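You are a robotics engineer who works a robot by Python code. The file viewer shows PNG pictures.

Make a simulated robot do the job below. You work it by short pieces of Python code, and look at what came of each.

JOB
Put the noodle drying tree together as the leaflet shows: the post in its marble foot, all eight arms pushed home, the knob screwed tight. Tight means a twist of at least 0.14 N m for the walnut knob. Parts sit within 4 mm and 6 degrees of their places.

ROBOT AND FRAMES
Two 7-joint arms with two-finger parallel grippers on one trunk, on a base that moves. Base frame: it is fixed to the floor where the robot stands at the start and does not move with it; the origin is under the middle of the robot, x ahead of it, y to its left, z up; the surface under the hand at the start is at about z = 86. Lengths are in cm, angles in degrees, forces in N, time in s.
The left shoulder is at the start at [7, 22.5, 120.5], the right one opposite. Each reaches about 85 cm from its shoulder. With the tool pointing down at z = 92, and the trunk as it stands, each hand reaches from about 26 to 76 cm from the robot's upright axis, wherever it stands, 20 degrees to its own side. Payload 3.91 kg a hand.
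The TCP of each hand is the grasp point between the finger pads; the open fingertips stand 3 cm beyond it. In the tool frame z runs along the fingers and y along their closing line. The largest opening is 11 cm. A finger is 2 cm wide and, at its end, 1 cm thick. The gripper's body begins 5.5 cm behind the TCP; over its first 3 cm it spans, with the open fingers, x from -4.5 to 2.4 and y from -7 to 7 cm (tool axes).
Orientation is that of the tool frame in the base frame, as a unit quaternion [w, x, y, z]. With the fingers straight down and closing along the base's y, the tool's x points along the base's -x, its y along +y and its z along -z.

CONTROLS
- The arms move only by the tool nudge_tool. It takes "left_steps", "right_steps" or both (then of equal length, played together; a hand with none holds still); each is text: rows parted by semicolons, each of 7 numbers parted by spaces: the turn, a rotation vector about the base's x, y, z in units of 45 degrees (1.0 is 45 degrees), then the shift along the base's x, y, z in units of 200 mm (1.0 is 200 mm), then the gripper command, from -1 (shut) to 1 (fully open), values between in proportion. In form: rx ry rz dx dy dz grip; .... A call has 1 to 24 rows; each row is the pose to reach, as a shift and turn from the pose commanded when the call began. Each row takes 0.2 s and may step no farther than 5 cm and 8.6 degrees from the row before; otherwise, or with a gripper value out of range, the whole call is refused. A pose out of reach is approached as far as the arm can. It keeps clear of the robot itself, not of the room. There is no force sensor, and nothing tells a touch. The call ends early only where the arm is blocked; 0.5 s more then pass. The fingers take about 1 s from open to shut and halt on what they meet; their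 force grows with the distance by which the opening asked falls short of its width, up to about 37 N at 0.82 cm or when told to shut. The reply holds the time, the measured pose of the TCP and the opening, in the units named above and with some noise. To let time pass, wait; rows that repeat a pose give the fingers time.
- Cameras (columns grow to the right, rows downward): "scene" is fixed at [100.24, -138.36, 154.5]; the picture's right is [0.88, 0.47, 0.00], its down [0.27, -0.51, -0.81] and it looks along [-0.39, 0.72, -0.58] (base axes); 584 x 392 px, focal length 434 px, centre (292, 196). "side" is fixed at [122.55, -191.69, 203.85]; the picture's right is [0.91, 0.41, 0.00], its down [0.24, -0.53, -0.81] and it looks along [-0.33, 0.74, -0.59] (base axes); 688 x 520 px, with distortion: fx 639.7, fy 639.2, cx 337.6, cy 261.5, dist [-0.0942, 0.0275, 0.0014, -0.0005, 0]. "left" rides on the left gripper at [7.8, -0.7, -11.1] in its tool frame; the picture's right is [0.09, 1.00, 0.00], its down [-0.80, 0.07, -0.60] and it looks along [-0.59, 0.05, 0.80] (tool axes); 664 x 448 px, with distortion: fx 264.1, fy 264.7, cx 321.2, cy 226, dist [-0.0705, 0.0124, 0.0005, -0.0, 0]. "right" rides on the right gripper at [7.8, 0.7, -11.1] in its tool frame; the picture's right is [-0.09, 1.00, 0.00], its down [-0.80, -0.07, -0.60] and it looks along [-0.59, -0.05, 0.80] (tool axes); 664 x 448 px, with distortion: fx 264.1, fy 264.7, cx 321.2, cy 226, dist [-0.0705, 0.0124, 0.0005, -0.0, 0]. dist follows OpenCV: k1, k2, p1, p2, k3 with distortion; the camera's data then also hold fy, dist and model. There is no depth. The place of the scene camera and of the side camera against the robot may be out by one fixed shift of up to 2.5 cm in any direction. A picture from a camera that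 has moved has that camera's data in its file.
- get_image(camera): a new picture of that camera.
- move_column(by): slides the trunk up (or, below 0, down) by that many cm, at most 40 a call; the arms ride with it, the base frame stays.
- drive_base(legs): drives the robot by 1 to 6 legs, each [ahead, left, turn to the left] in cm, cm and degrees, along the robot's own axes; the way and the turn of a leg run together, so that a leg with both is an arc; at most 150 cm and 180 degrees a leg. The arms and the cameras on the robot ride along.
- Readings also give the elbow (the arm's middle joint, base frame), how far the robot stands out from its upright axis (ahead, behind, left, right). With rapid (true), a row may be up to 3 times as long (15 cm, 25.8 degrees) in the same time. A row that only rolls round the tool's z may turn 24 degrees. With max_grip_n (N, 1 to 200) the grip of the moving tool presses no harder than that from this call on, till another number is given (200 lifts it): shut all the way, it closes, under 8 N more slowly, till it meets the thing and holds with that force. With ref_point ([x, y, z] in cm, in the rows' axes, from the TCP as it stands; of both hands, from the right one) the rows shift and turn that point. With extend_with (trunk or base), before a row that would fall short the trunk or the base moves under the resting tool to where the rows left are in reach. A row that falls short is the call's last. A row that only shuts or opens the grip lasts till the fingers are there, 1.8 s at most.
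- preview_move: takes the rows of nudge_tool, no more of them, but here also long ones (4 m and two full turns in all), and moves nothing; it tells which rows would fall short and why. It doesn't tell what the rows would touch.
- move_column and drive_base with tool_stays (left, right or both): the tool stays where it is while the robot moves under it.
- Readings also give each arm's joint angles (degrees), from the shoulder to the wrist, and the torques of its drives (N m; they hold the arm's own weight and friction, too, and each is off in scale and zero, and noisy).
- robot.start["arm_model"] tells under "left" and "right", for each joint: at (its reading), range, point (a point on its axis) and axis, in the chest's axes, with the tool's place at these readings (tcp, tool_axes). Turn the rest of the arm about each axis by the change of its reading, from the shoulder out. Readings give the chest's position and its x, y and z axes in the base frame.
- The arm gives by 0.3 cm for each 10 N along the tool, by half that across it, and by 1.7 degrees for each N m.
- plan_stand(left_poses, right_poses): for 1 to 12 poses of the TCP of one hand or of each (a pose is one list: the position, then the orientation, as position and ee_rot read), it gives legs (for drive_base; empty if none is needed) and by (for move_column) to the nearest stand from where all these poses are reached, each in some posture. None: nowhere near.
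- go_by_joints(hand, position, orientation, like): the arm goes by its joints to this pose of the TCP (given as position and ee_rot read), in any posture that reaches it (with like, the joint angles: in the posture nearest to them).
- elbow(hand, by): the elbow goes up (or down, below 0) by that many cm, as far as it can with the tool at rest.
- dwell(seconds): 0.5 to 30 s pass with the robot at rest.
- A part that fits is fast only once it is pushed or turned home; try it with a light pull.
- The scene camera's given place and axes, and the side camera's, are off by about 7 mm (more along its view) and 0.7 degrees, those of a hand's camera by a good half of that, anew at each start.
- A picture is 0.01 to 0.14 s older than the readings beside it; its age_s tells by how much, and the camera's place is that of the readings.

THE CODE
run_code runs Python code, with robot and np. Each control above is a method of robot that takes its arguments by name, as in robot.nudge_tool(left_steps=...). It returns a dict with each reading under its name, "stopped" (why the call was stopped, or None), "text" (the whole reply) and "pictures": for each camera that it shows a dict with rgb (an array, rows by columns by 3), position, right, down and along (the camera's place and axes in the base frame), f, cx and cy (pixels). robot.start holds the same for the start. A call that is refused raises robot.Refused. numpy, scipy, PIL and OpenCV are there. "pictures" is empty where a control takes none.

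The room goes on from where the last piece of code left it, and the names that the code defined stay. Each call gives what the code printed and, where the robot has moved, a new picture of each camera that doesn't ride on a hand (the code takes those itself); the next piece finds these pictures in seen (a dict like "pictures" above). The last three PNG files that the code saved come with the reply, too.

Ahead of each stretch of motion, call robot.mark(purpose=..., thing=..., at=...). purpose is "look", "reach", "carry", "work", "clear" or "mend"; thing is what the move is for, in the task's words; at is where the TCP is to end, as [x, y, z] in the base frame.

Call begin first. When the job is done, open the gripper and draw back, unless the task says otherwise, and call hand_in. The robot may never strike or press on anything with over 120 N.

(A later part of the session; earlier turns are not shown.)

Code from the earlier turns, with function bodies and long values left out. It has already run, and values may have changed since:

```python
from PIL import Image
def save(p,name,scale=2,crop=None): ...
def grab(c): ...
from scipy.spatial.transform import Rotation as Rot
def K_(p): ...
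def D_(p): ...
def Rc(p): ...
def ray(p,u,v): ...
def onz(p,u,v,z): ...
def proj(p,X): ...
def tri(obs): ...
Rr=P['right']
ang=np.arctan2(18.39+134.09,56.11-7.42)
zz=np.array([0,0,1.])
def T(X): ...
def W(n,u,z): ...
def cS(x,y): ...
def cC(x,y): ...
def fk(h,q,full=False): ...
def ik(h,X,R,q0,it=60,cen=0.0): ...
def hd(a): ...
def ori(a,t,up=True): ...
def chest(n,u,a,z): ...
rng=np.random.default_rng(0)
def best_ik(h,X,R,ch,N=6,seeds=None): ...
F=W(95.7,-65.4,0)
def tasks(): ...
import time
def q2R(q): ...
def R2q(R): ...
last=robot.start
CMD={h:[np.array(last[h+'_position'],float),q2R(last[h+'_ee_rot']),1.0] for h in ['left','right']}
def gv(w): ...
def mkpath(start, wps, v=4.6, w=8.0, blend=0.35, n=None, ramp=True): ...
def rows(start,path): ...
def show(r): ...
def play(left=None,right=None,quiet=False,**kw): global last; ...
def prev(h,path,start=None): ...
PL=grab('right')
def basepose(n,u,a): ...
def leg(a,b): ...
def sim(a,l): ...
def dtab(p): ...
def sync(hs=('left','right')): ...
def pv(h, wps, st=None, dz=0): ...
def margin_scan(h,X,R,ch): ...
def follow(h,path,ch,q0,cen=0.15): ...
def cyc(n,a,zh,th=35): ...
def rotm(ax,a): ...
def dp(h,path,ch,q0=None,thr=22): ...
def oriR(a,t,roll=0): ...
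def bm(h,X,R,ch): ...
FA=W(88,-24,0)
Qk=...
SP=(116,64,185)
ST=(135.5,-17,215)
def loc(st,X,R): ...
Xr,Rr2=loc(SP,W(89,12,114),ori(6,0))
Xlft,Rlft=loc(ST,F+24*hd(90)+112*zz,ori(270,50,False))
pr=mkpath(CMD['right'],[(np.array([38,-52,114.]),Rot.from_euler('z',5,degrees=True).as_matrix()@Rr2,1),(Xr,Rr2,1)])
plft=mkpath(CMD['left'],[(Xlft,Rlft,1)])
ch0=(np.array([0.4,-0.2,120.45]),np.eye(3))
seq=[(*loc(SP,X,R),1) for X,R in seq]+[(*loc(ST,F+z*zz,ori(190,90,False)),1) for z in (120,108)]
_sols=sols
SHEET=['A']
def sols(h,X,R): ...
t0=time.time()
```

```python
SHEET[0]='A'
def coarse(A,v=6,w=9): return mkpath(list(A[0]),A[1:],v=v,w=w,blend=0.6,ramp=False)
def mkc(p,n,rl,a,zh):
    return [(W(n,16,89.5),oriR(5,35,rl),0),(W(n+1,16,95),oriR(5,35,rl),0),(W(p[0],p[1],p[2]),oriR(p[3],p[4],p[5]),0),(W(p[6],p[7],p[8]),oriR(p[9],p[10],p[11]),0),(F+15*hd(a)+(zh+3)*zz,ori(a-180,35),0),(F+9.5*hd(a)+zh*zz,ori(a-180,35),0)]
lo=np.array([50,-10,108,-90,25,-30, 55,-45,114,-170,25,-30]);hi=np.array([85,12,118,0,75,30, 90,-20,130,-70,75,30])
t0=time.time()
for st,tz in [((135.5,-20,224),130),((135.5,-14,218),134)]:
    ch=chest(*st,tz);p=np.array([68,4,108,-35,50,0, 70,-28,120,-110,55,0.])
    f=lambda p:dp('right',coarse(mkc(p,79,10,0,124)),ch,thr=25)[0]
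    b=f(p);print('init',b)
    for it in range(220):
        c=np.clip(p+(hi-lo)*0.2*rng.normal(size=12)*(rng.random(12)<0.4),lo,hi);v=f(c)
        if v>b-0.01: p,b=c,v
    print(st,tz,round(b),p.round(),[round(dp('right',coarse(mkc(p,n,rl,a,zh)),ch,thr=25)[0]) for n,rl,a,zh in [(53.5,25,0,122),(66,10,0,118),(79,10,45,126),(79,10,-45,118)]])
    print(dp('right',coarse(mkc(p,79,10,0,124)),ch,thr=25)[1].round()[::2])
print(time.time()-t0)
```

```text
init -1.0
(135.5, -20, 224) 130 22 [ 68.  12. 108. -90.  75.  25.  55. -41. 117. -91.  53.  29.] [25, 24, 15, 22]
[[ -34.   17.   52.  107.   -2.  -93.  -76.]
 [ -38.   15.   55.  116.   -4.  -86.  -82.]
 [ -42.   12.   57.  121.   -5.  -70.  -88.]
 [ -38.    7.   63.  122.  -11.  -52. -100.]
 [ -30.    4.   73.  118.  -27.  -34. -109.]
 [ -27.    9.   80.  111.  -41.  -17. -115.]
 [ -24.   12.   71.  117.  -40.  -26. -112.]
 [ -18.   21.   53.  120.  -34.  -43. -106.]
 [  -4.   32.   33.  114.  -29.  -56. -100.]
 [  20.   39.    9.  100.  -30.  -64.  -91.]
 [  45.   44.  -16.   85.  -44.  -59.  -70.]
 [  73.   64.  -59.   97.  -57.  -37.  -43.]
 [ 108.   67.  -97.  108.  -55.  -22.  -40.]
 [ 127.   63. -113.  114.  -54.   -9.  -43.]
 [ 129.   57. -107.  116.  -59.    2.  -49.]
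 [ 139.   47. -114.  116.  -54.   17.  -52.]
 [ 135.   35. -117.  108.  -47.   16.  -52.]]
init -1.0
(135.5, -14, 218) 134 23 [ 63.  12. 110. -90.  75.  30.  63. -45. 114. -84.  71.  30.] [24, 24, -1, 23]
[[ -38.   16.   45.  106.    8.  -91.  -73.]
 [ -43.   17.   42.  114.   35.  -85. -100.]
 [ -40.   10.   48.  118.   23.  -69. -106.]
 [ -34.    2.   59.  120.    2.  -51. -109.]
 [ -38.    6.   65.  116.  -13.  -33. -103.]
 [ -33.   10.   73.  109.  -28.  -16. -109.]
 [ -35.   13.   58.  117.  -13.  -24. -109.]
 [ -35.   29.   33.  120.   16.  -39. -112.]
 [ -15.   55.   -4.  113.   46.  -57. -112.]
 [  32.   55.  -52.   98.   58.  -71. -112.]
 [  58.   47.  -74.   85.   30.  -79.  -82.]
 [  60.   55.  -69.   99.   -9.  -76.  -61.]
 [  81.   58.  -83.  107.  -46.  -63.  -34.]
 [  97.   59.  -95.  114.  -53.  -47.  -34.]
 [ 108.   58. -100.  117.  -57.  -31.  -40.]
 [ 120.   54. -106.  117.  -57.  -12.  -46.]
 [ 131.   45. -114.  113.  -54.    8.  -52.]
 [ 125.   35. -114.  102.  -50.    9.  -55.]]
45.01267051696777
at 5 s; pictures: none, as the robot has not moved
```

```python
ST=(135.5,-19,221);TZ=130;ch=chest(*ST,TZ)
def arc(c,a0,a1,r,z,tilt=90,n=6): return [(c+r*hd(a)+z*zz,ori(a+180,tilt,False),1) for a in np.linspace(a0,a1,n)]
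A=[(F+24*hd(95)+114*zz,ori(275,55,False),1),(F+10*hd(90)+99*zz,ori(270,50,False),1),(F+12*hd(90)+108*zz,ori(270,85,False),1)]+arc(F,90,45,0,110)+arc(F,45,135,0,110)
v,Q=dp('left',coarse(A),ch);print(v,Q.round()[::2])
Xlft,Rlft=loc(ST,A[0][0],A[0][1]);print(Xlft);qL=Q[0]
ch0=(np.array([0.5,0,TZ]),np.eye(3))
seq=[(W(89,12,114),ori(6,0)),(W(88.6,6,97),ori(6,0)),(W(88.6,6,90),ori(6,0)),(W(88.6,6,100),ori(6,0)),(W(92,2,114),ori(186,30,False)),(W(97,-3,120),ori(178,90,False))]
seq=[(*loc(SP,X,R),1) for X,R in seq]+[(*loc(ST,F+z*zz,ori(190,90,False)),1) for z in (120,108)]
v,Q=dp('right',coarse(seq),ch0);print(v,Q.round()[::2]);qR=Q[0]
for h,q1 in (('left',qL),('right',qR)):
    q0=np.array(last[h+'_joint angles']);print(h,[(fk(h,q0+(q1-q0)*s)[0]+[0.5,0,TZ]).round().tolist() for s in np.linspace(0,1,7)])
print('knob',bm('right',W(64.3,-44.9,88),ori(0,0),ch),bm('right',W(64.3,-44.9,88),ori(0,0),chest(*ST,122)),'screw',[bm('right',F+134*zz,ori(0,0),chest(*ST,z)) for z in (130,137,144)])
```

```text
19.737640450883816 [[ 14.  65.  -5. 124. -59.   1.  71.]
 [ 29.  53. -35. 114. -50. -15.  65.]
 [ 22.  44. -33. 108. -41. -18.  53.]
 [ 11.  47. -27. 113. -25.  -4.  47.]
 [ 18.  41. -34. 107. -15.   1.  44.]
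 [ 30.  34. -50. 100.   1.  -7.  44.]
 [ 28.  28. -57. 103.  24. -23.  32.]
 [ 24.  13. -57.  98.  47. -27.  11.]
 [ 29.  26. -59. 102.  30. -26.  29.]
 [ 35.  37. -59. 101.  10. -11.  47.]
 [ 37.  37. -52.  94. -10.   9.  50.]
 [ 52.  38. -65.  82. -14.  32.  56.]
 [ 66.  32. -81.  65. -14.  57.  59.]]
[ 47.02  19.82 114.  ]
11.680427699284849 [[ 124.   31. -129.   85.  -72.   30.  140.]
 [ 107.   26. -129.   72.  -64.   24.  137.]
 [  92.   22. -123.   59.  -62.   18.  131.]
 [ 107.   26. -126.   71.  -64.   20.  137.]
 [ 118.   31. -125.   86.  -59.    7.  146.]
 [ 117.   38. -117.   96.  -56.  -13.  146.]
 [ 105.   46. -104.  103.  -45.  -35.  134.]
 [  89.   51.  -97.  106.  -12.  -49.  104.]
 [  86.   47. -106.  104.   25.  -46.   80.]
 [  79.   44.  -99.  109.   23.  -36.   74.]
 [  68.   38. -103.  101.   35.  -27.   65.]]
left [[37.0, 3.0, 122.0], [34.0, -4.0, 120.0], [34.0, -7.0, 122.0], [37.0, -5.0, 124.0], [43.0, 0.0, 122.0], [47.0, 9.0, 117.0], [48.0, 19.0, 112.0]]
right [[11.0, -65.0, 126.0], [21.0, -62.0, 114.0], [32.0, -54.0, 107.0], [41.0, -43.0, 105.0], [47.0, -34.0, 106.0], [52.0, -26.0, 108.0], [55.0, -23.0, 112.0]]
knob (25, [53, 11, 8, 27, 0, -81, -55]) (26, [60, 17, 8, 28, -50, -88, -10]) screw [(-2, None), (-2, None), (1, [122, -19, -146, 39, -69, 69, 104])]
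at 5 s; pictures: none, as the robot has not moved
```

```python
for sh in 'AB':
  SHEET[0]=sh;res=[]
  for u in (-50,-42,-35,-28,-20):
    for a in (190,205,220,235,250):
        ch=chest(135.5,u,a,144)
        s=max((bm('right',F+133*zz,ori(b,0),ch) for b in (0,120,240)),key=lambda t:t[0])
        k=[max(bm('right',W(64.3,-44.9,88),ori(b,0),chest(135.5,u,a,z))[0] for b in (0,180)) for z in (130,144)]
        res.append((s[0],u,a,s[1],k,bm('right',F+109*zz,ori(200,90,False),chest(135.5,u,a,130))[0],bm('right',F+109*zz,ori(165,90,False),chest(135.5,u,a,130))[0]))
  res.sort(key=lambda r:-r[0]);print(sh);[print('  ',r) for r in res[:10]]
SHEET[0]='A'
```

```text
A
   (25, -50, 250, [140, 8, -119, 101, -59, 45, 113], [32, -2], 17, 34)
   (23, -42, 235, [139, 12, -124, 99, -61, 44, 119], [28, -2], 18, 31)
   (22, -50, 235, [146, 26, -125, 115, -62, 41, 119], [23, 26], 9, 24)
   (22, -35, 235, [135, -1, -125, 82, -62, 49, 116], [32, -2], 27, 39)
   (17, -35, 220, [140, 19, -130, 98, -64, 43, 122], [24, 29], 18, 29)
   (16, -42, 250, [132, -6, -114, 81, -68, 46, 107], [24, -2], 27, 42)
   (16, -28, 220, [132, 8, -128, 79, -68, 47, 116], [29, -2], 28, 38)
   (14, -42, 220, [143, 33, -127, 112, -70, 38, 122], [24, 41], 9, 22)
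   (11, -50, 220, [158, 44, -136, 128, -69, 39, 122], [23, 43], 2, 17)
   (11, -28, 205, [141, 29, -136, 96, -69, 41, 122], [24, 36], 18, 28)
B
   (12, -42, 205, [-16, 132, 34, 126, -72, 38, 125], [19, -2], -2, 15)
   (12, -35, 190, [-2, 130, 13, 124, -72, 38, 125], [27, -2], -2, 16)
   (11, -50, 220, [-22, 136, 44, 128, -69, 39, 122], [1, -2], -2, 17)
   (10, -28, 190, [-18, 137, 22, 110, -68, 39, 125], [22, -2], 9, 16)
   (7, -42, 190, [20, 139, -8, 137, -63, 42, 125], [27, 7], -2, 14)
   (6, -35, 205, [-29, 141, 40, 112, -69, 39, 125], [4, -2], 0, 15)
   (5, -50, 205, [10, 128, 14, 139, -72, 41, 122], [27, -2], -2, 13)
   (4, -20, 190, [-41, 140, 42, 89, -80, 35, 116], [0, -2], -2, 11)
   (3, -42, 220, [-45, 143, 64, 111, -81, 33, 119], [-2, -2], 3, 2)
   (-2, -50, 190, None, [27, 14], -2, 7)
at 5 s; pictures: none, as the robot has not moved
```

```python
S1=(135.5,-35,228);ch=chest(*S1,130)
A=[(F+22*hd(100)+113*zz,ori(280,50,False),1),(F+10*hd(80)+99*zz,ori(260,50,False),1)]
v,Q=dp('left',coarse(A),ch);print(v,Q.round()[[0,-1]])
Xlft,Rlft=loc(S1,A[0][0],A[0][1]);print(Xlft);qL=Q[0]
if v>5:
    robot.mark(purpose='reach',thing='post',at=Xr.tolist())
    last=robot.move_column(by=9.5);print(last['chest position'],last['stopped'])
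    last=robot.go_by_joints(hand='left',position=Xlft.tolist(),orientation=R2q(Rlft),like=qL.tolist());CMD['left'][:2]=[Xlft,Rlft]
    last=robot.go_by_joints(hand='right',position=Xr.tolist(),orientation=R2q(Rr2),like=qR.tolist());CMD['right'][:2]=[Xr,Rr2]
    show(last);print(last['text'])
    PR1=grab('right');PL1=grab('left');save(PR1,'r.png');save(PL1,'l.png')
```

```text
Traceback (most recent call last):
  File "code18", line 4, in <module>
    v,Q=dp('left',coarse(A),ch);print(v,Q.round()[[0,-1]])
                                        ^^^^^^^
AttributeError: 'list' object has no attribute 'round'. Did you mean: 'count'?
at 5 s; pictures: none, as the robot has not moved
```

```python
for S1 in [(135.5,-35,228),(135.5,-31,224)]:
  ch=chest(*S1,130)
  for az in (60,80,100,120):
    print(S1,az,[bm('left',F+r*hd(az)+z*zz,ori(az+180,t,False),ch)[0] for r,z,t in [(10,99,50),(12,104,40),(14,110,30),(14,112,50),(22,113,50)]])
  print('screw',bm('right',F+133*zz,ori(0,0),chest(*S1,144)))
```

```text
(135.5, -35, 228) 60 [22, 15, 12, 5, -2]
(135.5, -35, 228) 80 [14, 11, 8, -2, -2]
(135.5, -35, 228) 100 [22, 16, 13, 5, -2]
(135.5, -35, 228) 120 [34, 28, 25, 22, 19]
screw (21, [136, 9, -126, 90, -63, 46, 119])
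(135.5, -31, 224) 60 [24, 18, 12, 7, -2]
(135.5, -31, 224) 80 [19, 15, 13, 4, -2]
(135.5, -31, 224) 100 [28, 22, 20, 13, 4]
(135.5, -31, 224) 120 [42, 36, 32, 31, 20]
screw (18, [135, 7, -129, 84, -63, 48, 119])
at 5 s; pictures: none, as the robot has not moved
```

```python
S1=(135.5,-31,224);ch=chest(*S1,130)
A=[(F+17*hd(112)+109*zz,ori(292,45,False),1),(F+10*hd(70)+99*zz,ori(250,50,False),1)]
v,Q=dp('left',coarse(A),ch);print(v,Q.round()[[0,-1]])
Xlft,Rlft=loc(S1,A[0][0],A[0][1]);print(Xlft);qL=Q[0]
if v>5:
    robot.mark(purpose='reach',thing='post',at=Xr.tolist())
    last=robot.move_column(by=9.5);print(last['chest position'],last['stopped'])
    last=robot.go_by_joints(hand='left',position=Xlft.tolist(),orientation=R2q(Rlft),like=qL.tolist());CMD['left'][:2]=[Xlft,Rlft]
    last=robot.go_by_joints(hand='right',position=Xr.tolist(),orientation=R2q(Rr2),like=qR.tolist());CMD['right'][:2]=[Xr,Rr2]
    show(last);print(last['text'])
    PR1=grab('right');PL1=grab('left');save(PR1,'r.png');save(PL1,'l.png')
```

```text
15.45442957470243 [[ 46.  61. -46. 123. -59.  -4.  74.]
 [ 46.  42. -83. 125. -13. -63.  80.]]
[ 46.02  11.03 109.  ]
[0.25, -0.35, 129.73] None
t 17.9 stopped None
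  left T [ 40.41  24.78 109.09] err [-0.08  0.27  0.09] rot err [-0.12  0.07  0.02] open 11.0 q [47, 62, -43, 122, -63, 1, 71] elbow [  4.  52. 121.]
  right T [ 58.42  -4.74 113.93] err [ 0.03  0.09 -0.07] rot err [-0.14  0.08 -0.26] open 11.02 q [125, 33, -125, 88, -78, 29, 140] elbow [ 39. -27. 144.]
t: 17.9
left_position: [46.03, 11.31, 109.09]
left_ee_rot: [0.317, 0.516, 0.766, -0.215]
left_opening: 11.0
left_joint angles: [47.1, 61.9, -43.4, 121.7, -62.7, 1.3, 71.3]
left_joint torques: [13.27, 5.0, 5.1, 2.13, 1.07, 0.12, 0.01]
left_elbow: [19.35, 48.24, 120.6]
right_position: [54.21, -22.29, 113.93]
right_ee_rot: [-0.001, 0.011, 1.0, -0.001]
right_opening: 11.02
right_joint angles: [125.3, 33.3, -125.0, 87.5, -77.5, 29.3, 139.6]
right_joint torques: [17.06, -1.53, 7.15, -3.79, 0.03, 0.01, 0.0]
right_elbow: [28.79, -37.59, 144.2]
trunk travel left (down, up): [-79.5, 14.5]
robot x, y, heading: [-0.15, 0.08, 0.2]
stands out: [59.4, 26.5, 56.2, 45.7]
chest position: [0.52, 0.09, 130.04]
chest axes: [[1.0, 0.0, -0.0041], [0.0, 1.0, -0.0003], [0.0041, 0.0003, 1.0]]
at 18 s; pictures: scene, side, r.png, l.png
```

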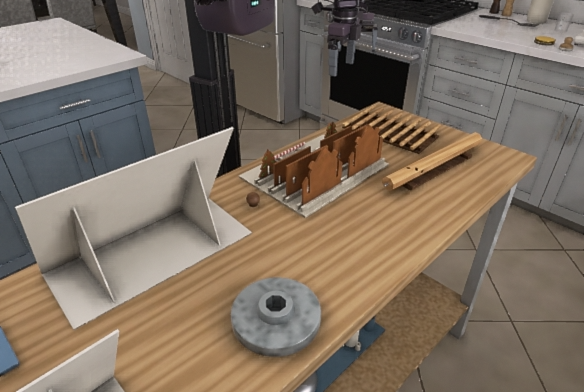

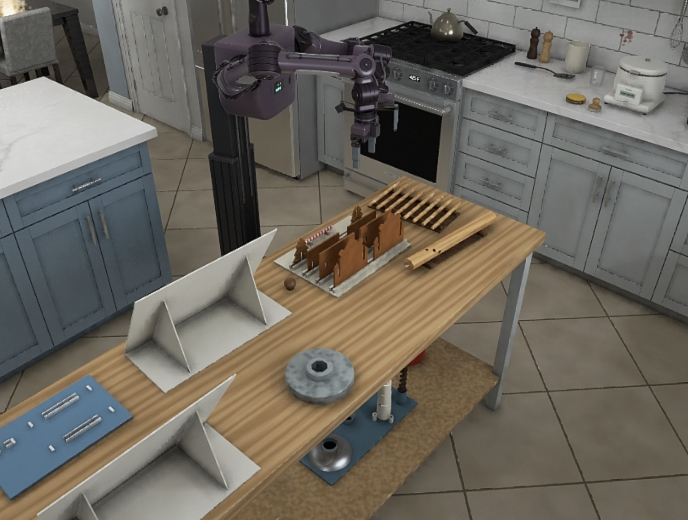

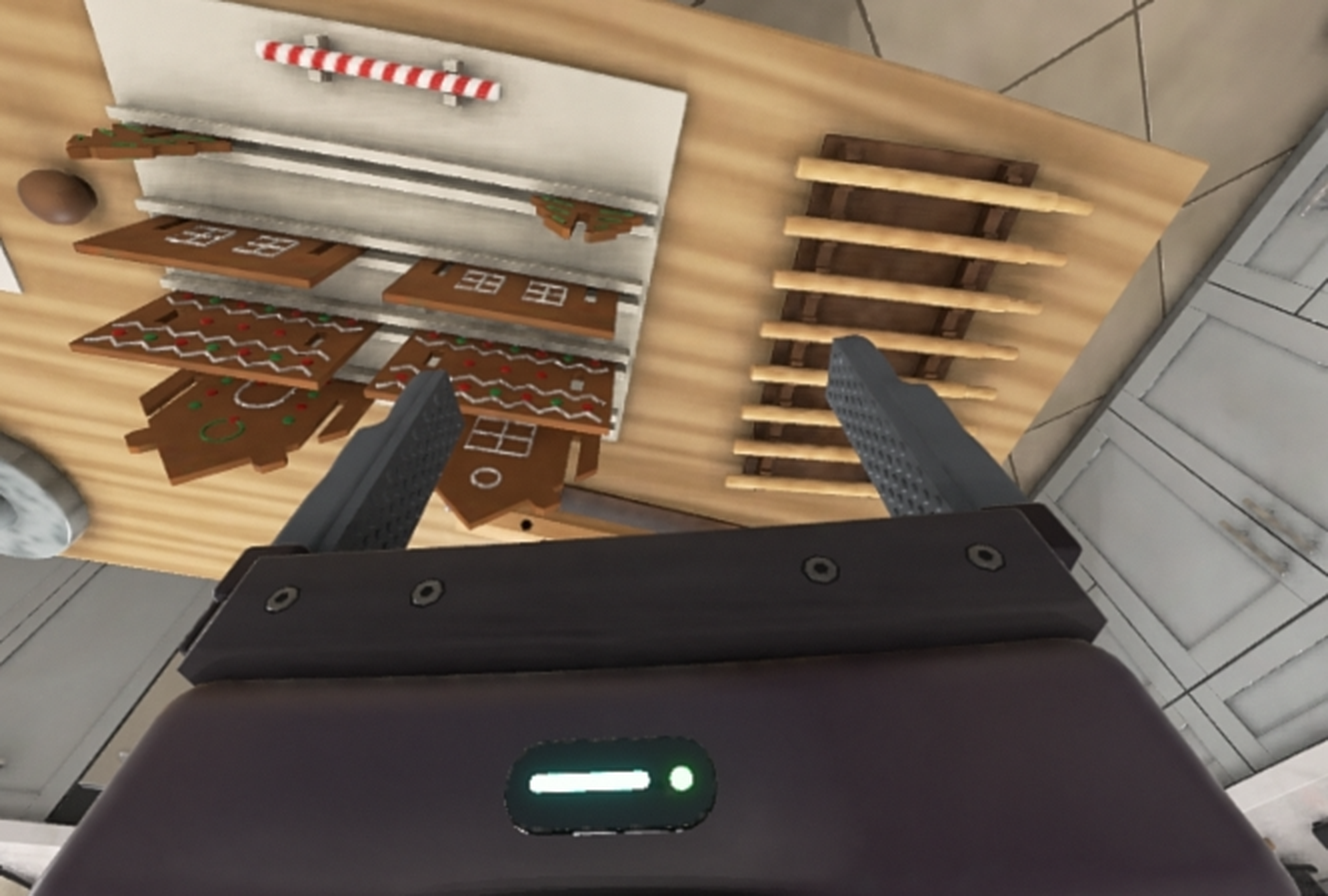

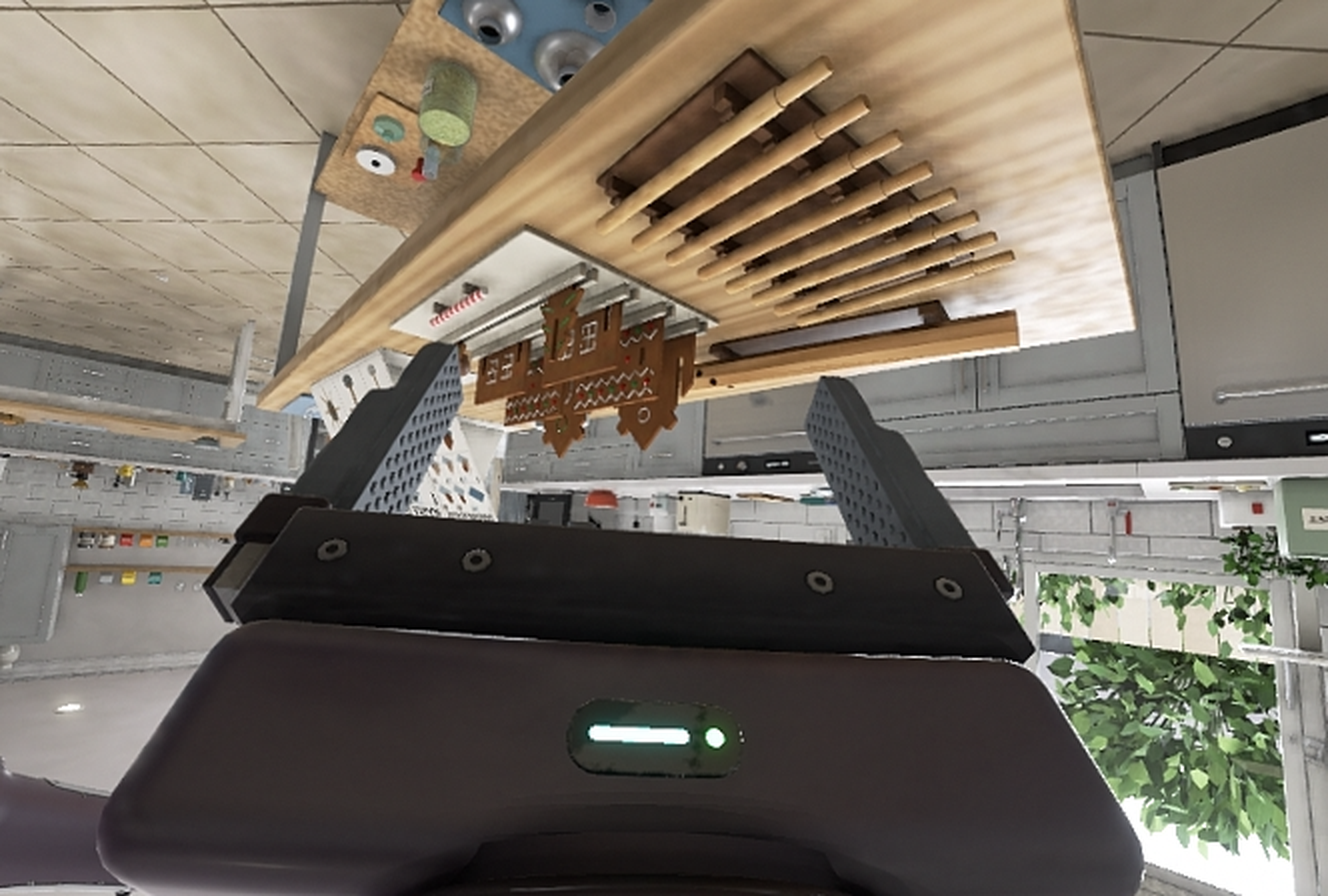

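```python
h2=lambda x,y:((x+.5)/2-.5,(y+.5)/2-.5)
print('far counter',[T(onz(PL1,*h2(*p),0)) for p in [(1160,145),(1325,98),(1110,168)]],[T(onz(PL1,*h2(*p),91)) for p in [(1300,462),(760,483)]])
print('table corners',T(onz(PL1,*h2(1135,330),86)),T(onz(PR1,*h2(1208,163),86)),T(onz(PR1,*h2(200,577),86)), T(onz(PL1,*h2(1075,2),86)))
tipsR=[(1091,209),(1065,261),(1041,309),(1018,353),(996,394)];tipsL=[(828,62),(866,101),(899,137),(930,168),(955,194),(976,217),(996,238),(1013,256)]
endsR=[(798,167),(785,225),(773,279),(762,329),(752,373),(742,412),(734,447),(726,481)];endsL=[(600,229),(636,243),(671,258),(701,273),(729,289),(753,300),(777,311),(799,321)]
for a,b in zip(tipsR,tipsL): X,r=tri([(PR1,*h2(*a)),(PL1,*h2(*b))]);print('tip',T(X),r)
for a,b in zip(endsR,endsL): X,r=tri([(PR1,*h2(*a)),(PL1,*h2(*b))]);print('end',T(X),r)
X,r=tri([(PR1,*h2(57,197)),(Rr,*h2(317,269)),(PL,663-(100+253/3),447-(150+648/3))]);print('knob',T(X),r)
X,r=tri([(PR1,*h2(472,528)),(PL1,*h2(645,449))]);print('ginger',T(X),r)
X,r=tri([(PR1,*h2(526,524)),(PL1,*h2(713,382))]);print('hole',T(X),r)
print('post end',T(onz(PL1,*h2(1018,328),90)))
save(PL1,'l1.png',6,(290,15,520,205));save(PR1,'r1.png',6,(350,55,560,275))
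```

```text
far counter [array([209.62,  40.54,   0.  ]), array([213.56,  69.56,   0.  ]), array([212.83,  29.37,   0.  ])] [array([185.28,  53.8 ,  91.  ]), array([189.58, -73.89,  91.  ])]
table corners [106.2   32.87  86.  ] [46.6  33.06 86.  ] [107.59 -48.76  86.  ] [57.86 33.33 86.  ]
tip [51.2  24.34 88.73] [0.06, 0.06]
tip [54.64 24.68 88.76] [0.12, 0.12]
tip [58.14 25.01 88.86] [0.14, 0.14]
tip [61.74 25.42 88.88] [0.1, 0.1]
tip [65.38 25.78 88.83] [0.15, 0.15]
end [53.43  4.15 88.42] [0.03, 0.03]
end [56.94  4.54 88.23] [0.11, 0.11]
end [60.61  4.97 88.16] [0.13, 0.13]
end [64.26  5.33 88.24] [0.23, 0.23]
end [67.83  5.67 88.5 ] [0.2, 0.2]
end [71.37  5.95 88.43] [0.28, 0.28]
end [74.92  6.37 88.42] [0.26, 0.26]
end [78.63  6.75 88.39] [0.33, 0.33]
knob [ 64.02 -44.82  87.94] [0.21, 0.08, 0.28]
ginger [ 75.59 -12.49 101.23] [0.39, 0.39]
hole [ 85.37 -10.31  90.57] [0.35, 0.35]
post end [88.07 24.66 90.  ]
at 18 s; pictures: l1.png, r1.png
```

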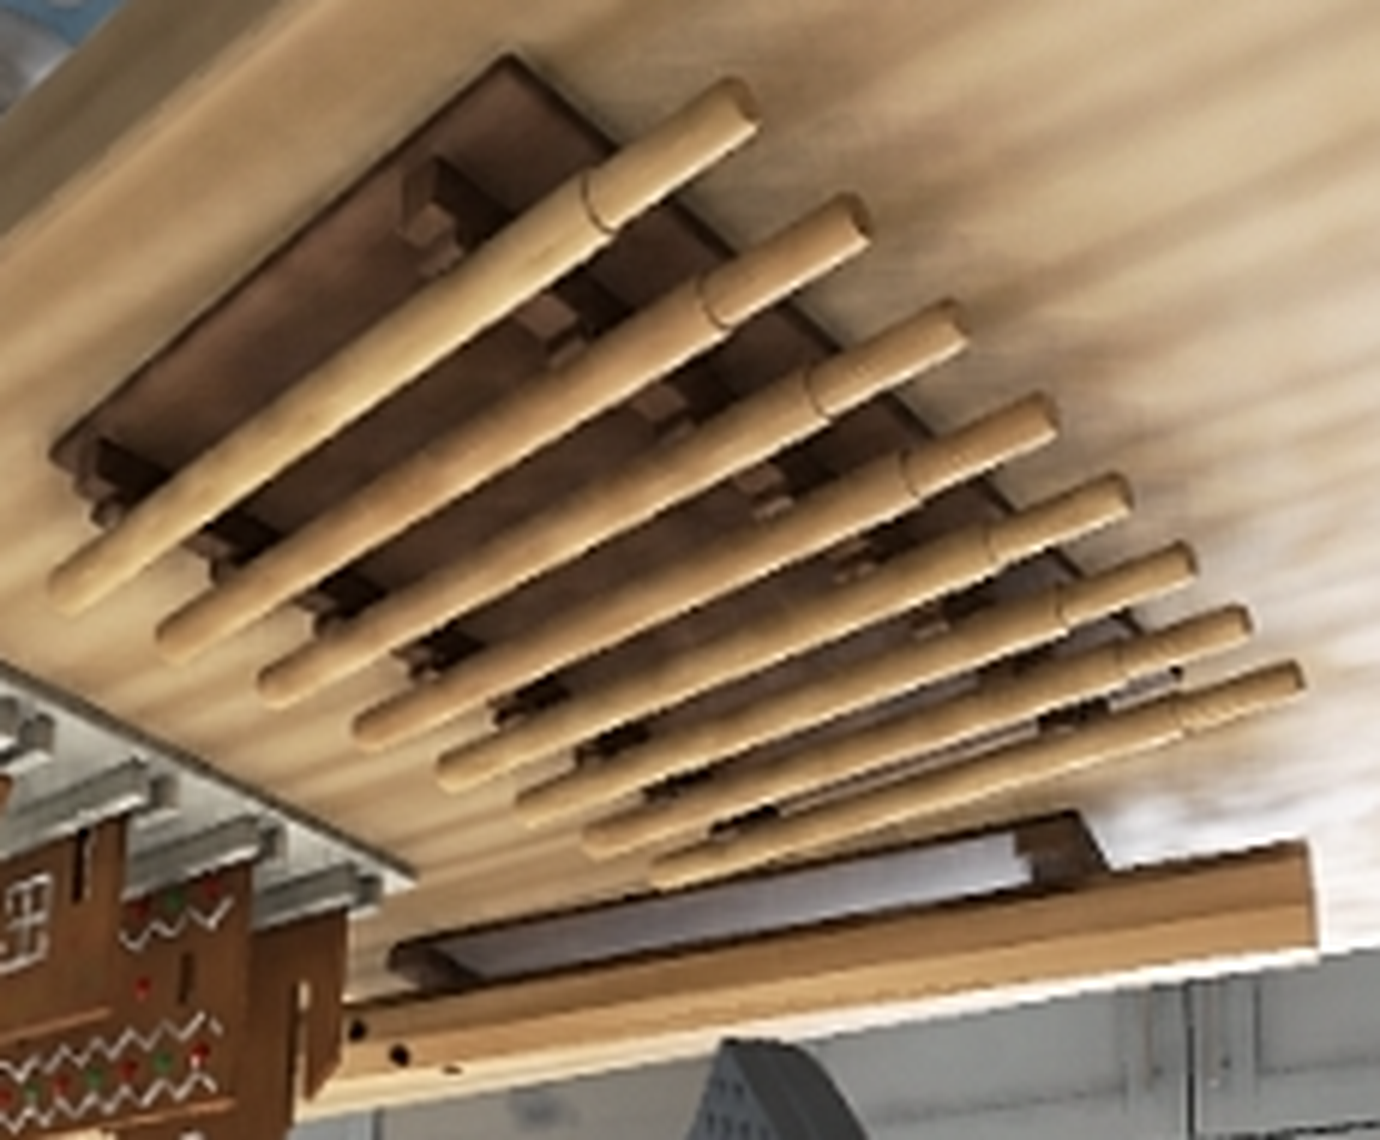

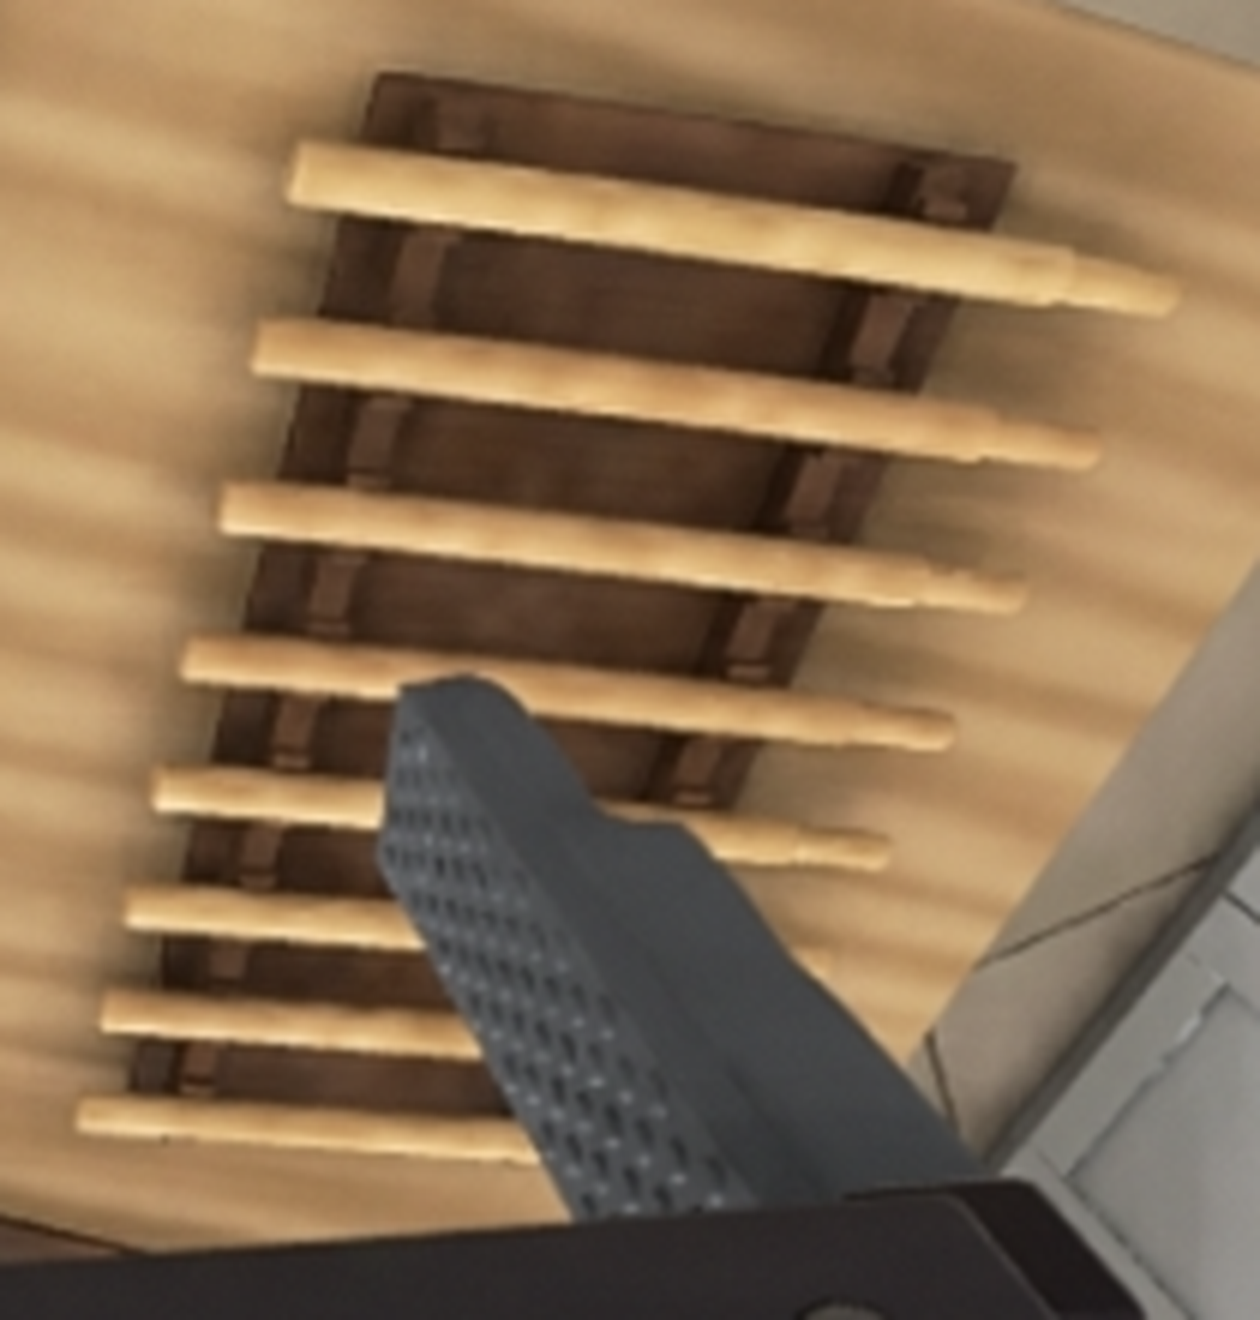

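```python
def stance():
    x,y,a=last['robot x, y, heading'];t=T([x,y,0]);return (t[0],t[1],np.degrees(ang)-a)
l=leg(stance(),(40,68,150));print(l,dtab(sim(stance(),l)).min())
robot.mark(purpose='reach',thing='post',at=W(89,12,114).tolist())
last=robot.drive_base(legs=[l]);print(stance(),last['stopped'],last['t'])
s=stance()
if last['stopped'] is None and abs(s[0]-40)<5 and abs(s[1]-68)<5:
    l=leg(s,SP);print(l,dtab(sim(s,l)).min())
    last=robot.drive_base(legs=[l]);print(stance(),last['stopped'])
sync();show(last);print(last['text'])
PR2=grab('right');PL2=grab('left');save(PR2,'r.png');save(PL2,'l.png')
```

```text
[14.1, 84.2, -77.9] 34.42310257301
(np.float64(40.021745007095774), np.float64(68.16433911208267), np.float64(149.59064798549875)) None 22.9
[21.1, 74.4, -35.4] 32.44426852366575
(np.float64(116.36355582901231), np.float64(64.53463934065435), np.float64(184.29064798549877)) None
t 27.2 stopped None
  left T [124.44  17.84 108.96] err [0. 0. 0.] rot err [0. 0. 0.] open 11.0 q [47, 62, -43, 122, -63, 1, 71] elbow [163.  42. 120.]
  right T [ 90.46  12.11 114.03] err [0. 0. 0.] rot err [0. 0. 0.] open 11.02 q [125, 34, -125, 88, -78, 29, 140] elbow [ 77.  39. 144.]
t: 27.2
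left_position: [123.97, -20.86, 108.96]
left_ee_rot: [-0.001, 0.923, 0.001, -0.384]
left_opening: 11.0
left_joint angles: [47.1, 61.9, -43.4, 121.8, -62.7, 1.2, 71.4]
left_joint torques: [13.3, 4.45, 4.98, 1.91, 1.05, 0.04, -0.01]
left_elbow: [168.36, -9.83, 120.39]
right_position: [89.86, -15.98, 114.03]
right_ee_rot: [-0.001, 0.835, 0.551, 0.001]
right_opening: 11.02
right_joint angles: [125.4, 33.5, -125.0, 87.6, -77.5, 29.3, 139.6]
right_joint torques: [17.23, -2.03, 6.91, -4.17, -0.02, 0.06, 0.0]
right_elbow: [84.88, 13.7, 144.21]
trunk travel left (down, up): [-79.5, 14.5]
robot x, y, heading: [130.48, 26.08, -112.0]
stands out: [59.4, 26.5, 56.4, 45.5]
chest position: [130.74, 25.42, 130.0]
chest axes: [[-0.3733, -0.9277, -0.0043], [0.9277, -0.3733, -0.0023], [0.0005, -0.0049, 1.0]]
at 27 s; pictures: scene, side, r.png, l.png
```

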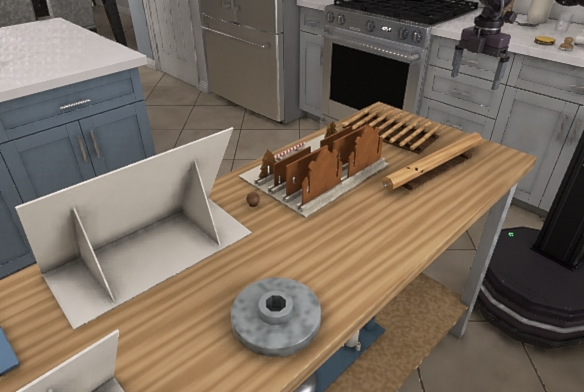

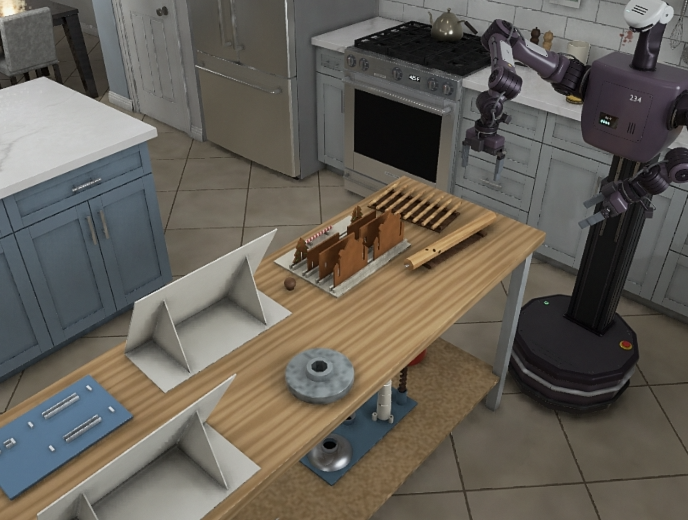

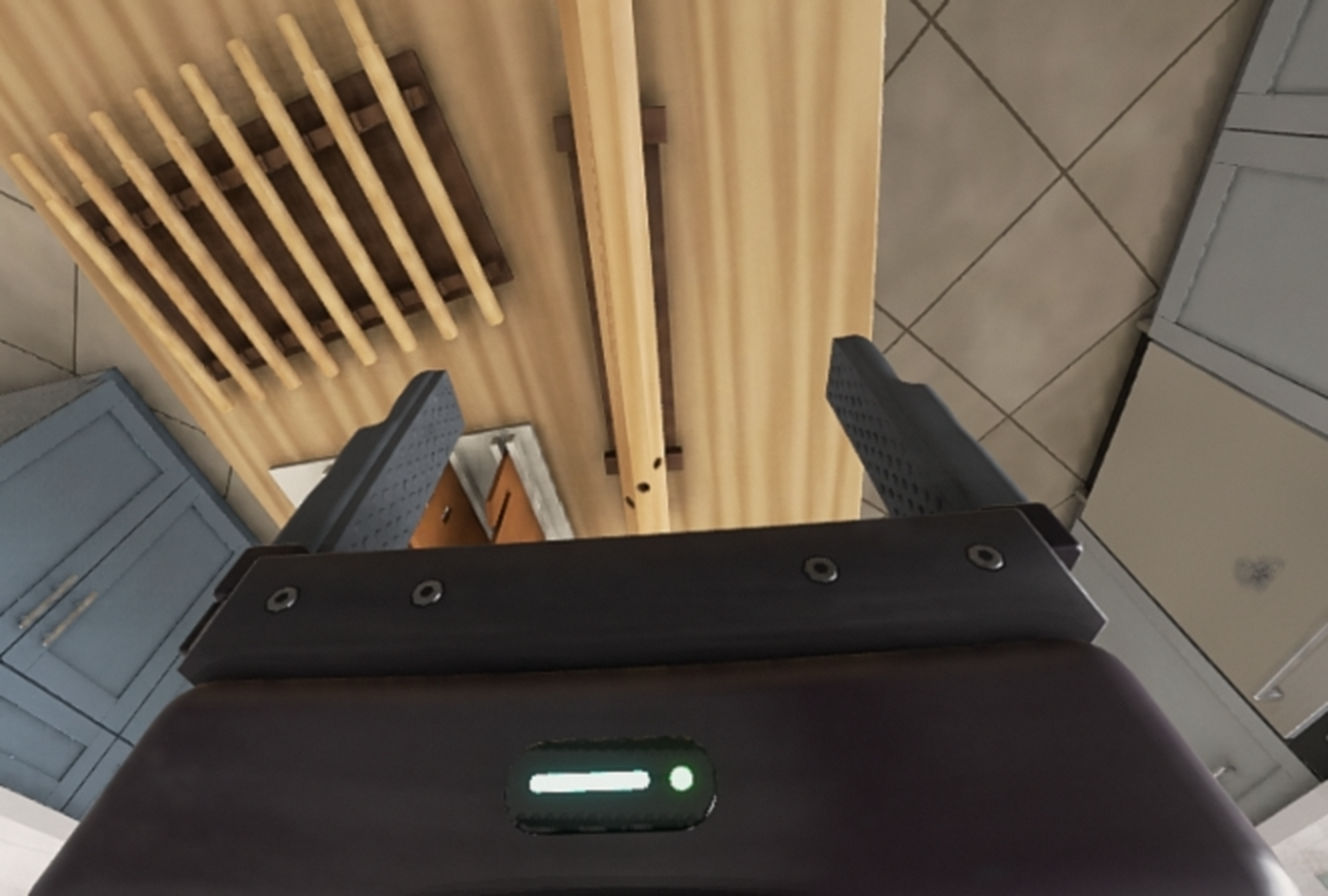

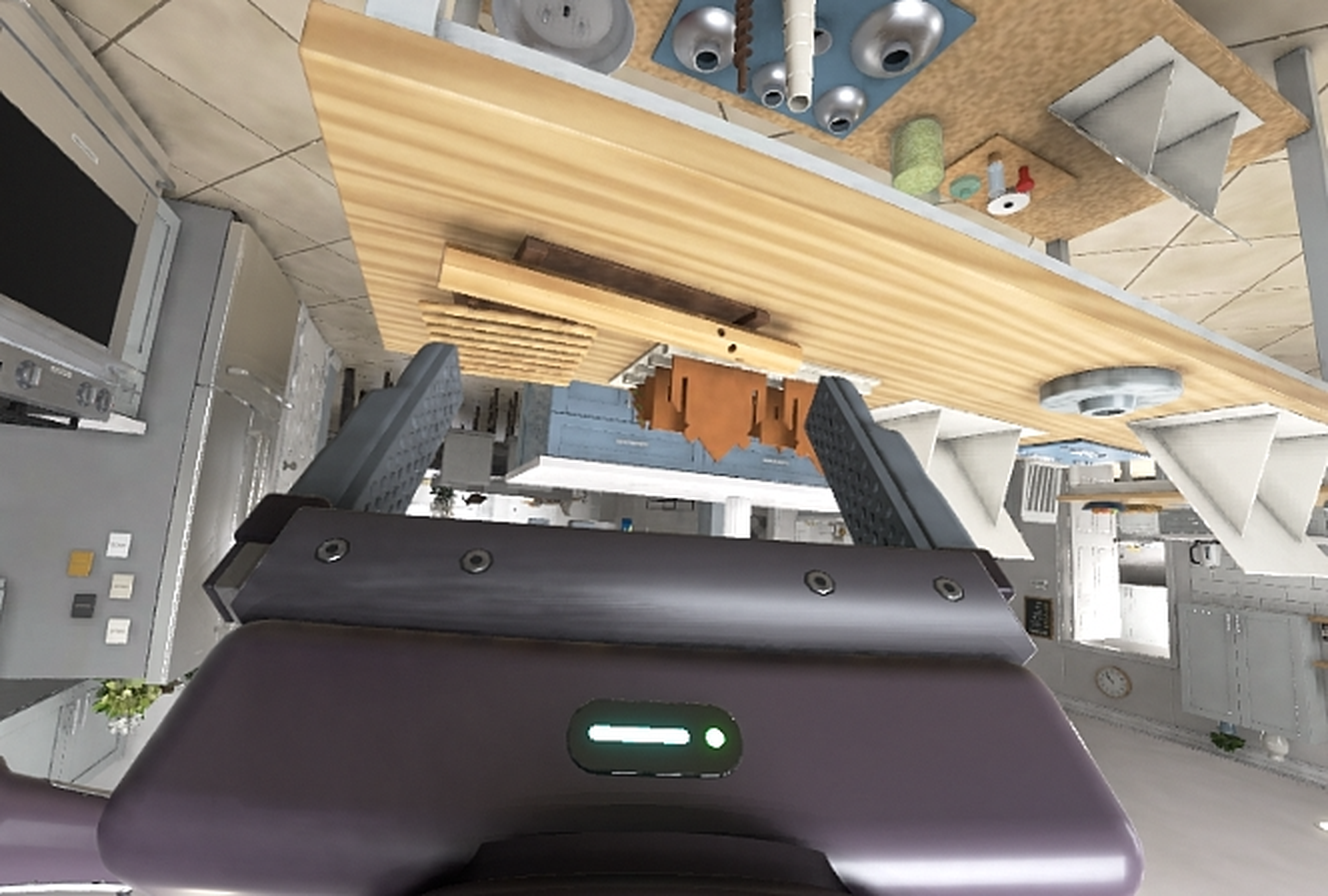

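```python
def zoom(p,name,box,s=6,pts=None,grid=True,segs=None):
    from PIL import ImageDraw
    im=Image.fromarray(np.asarray(p['rgb']).astype(np.uint8)).crop(box);im=im.resize((im.width*s,im.height*s),Image.BICUBIC);d=ImageDraw.Draw(im)
    f=lambda u,v:((u-box[0]+.5)*s-.5,(v-box[1]+.5)*s-.5)
    if grid:
        st=10 if s>=5 else 20
        for u in range((box[0]+st-1)//st*st,box[2],st): x=f(u,0)[0];d.line([(x,0),(x,6)],fill=(0,255,255));d.text((x+2,6),str(u),fill=(0,255,255))
        for v in range((box[1]+st-1)//st*st,box[3],st): y=f(0,v)[1];d.line([(0,y),(6,y)],fill=(0,255,255));d.text((8,y-5),str(v),fill=(0,255,255))
    for u,v in (pts if pts is not None else []): x,y=f(u,v);d.ellipse([x-1.5,y-1.5,x+1.5,y+1.5],fill=(0,255,0))
    for sg in (segs or []): d.line([f(*q) for q in sg],fill=(0,255,0))
    im.save(name)
zoom(PR2,'a.png',(260,0,370,275),5);zoom(PL2,'b.png',(205,105,420,200),6);zoom(PR2,'c.png',(0,0,270,215),5)
```

```text
at 27 s; pictures: a.png, b.png, c.png
```

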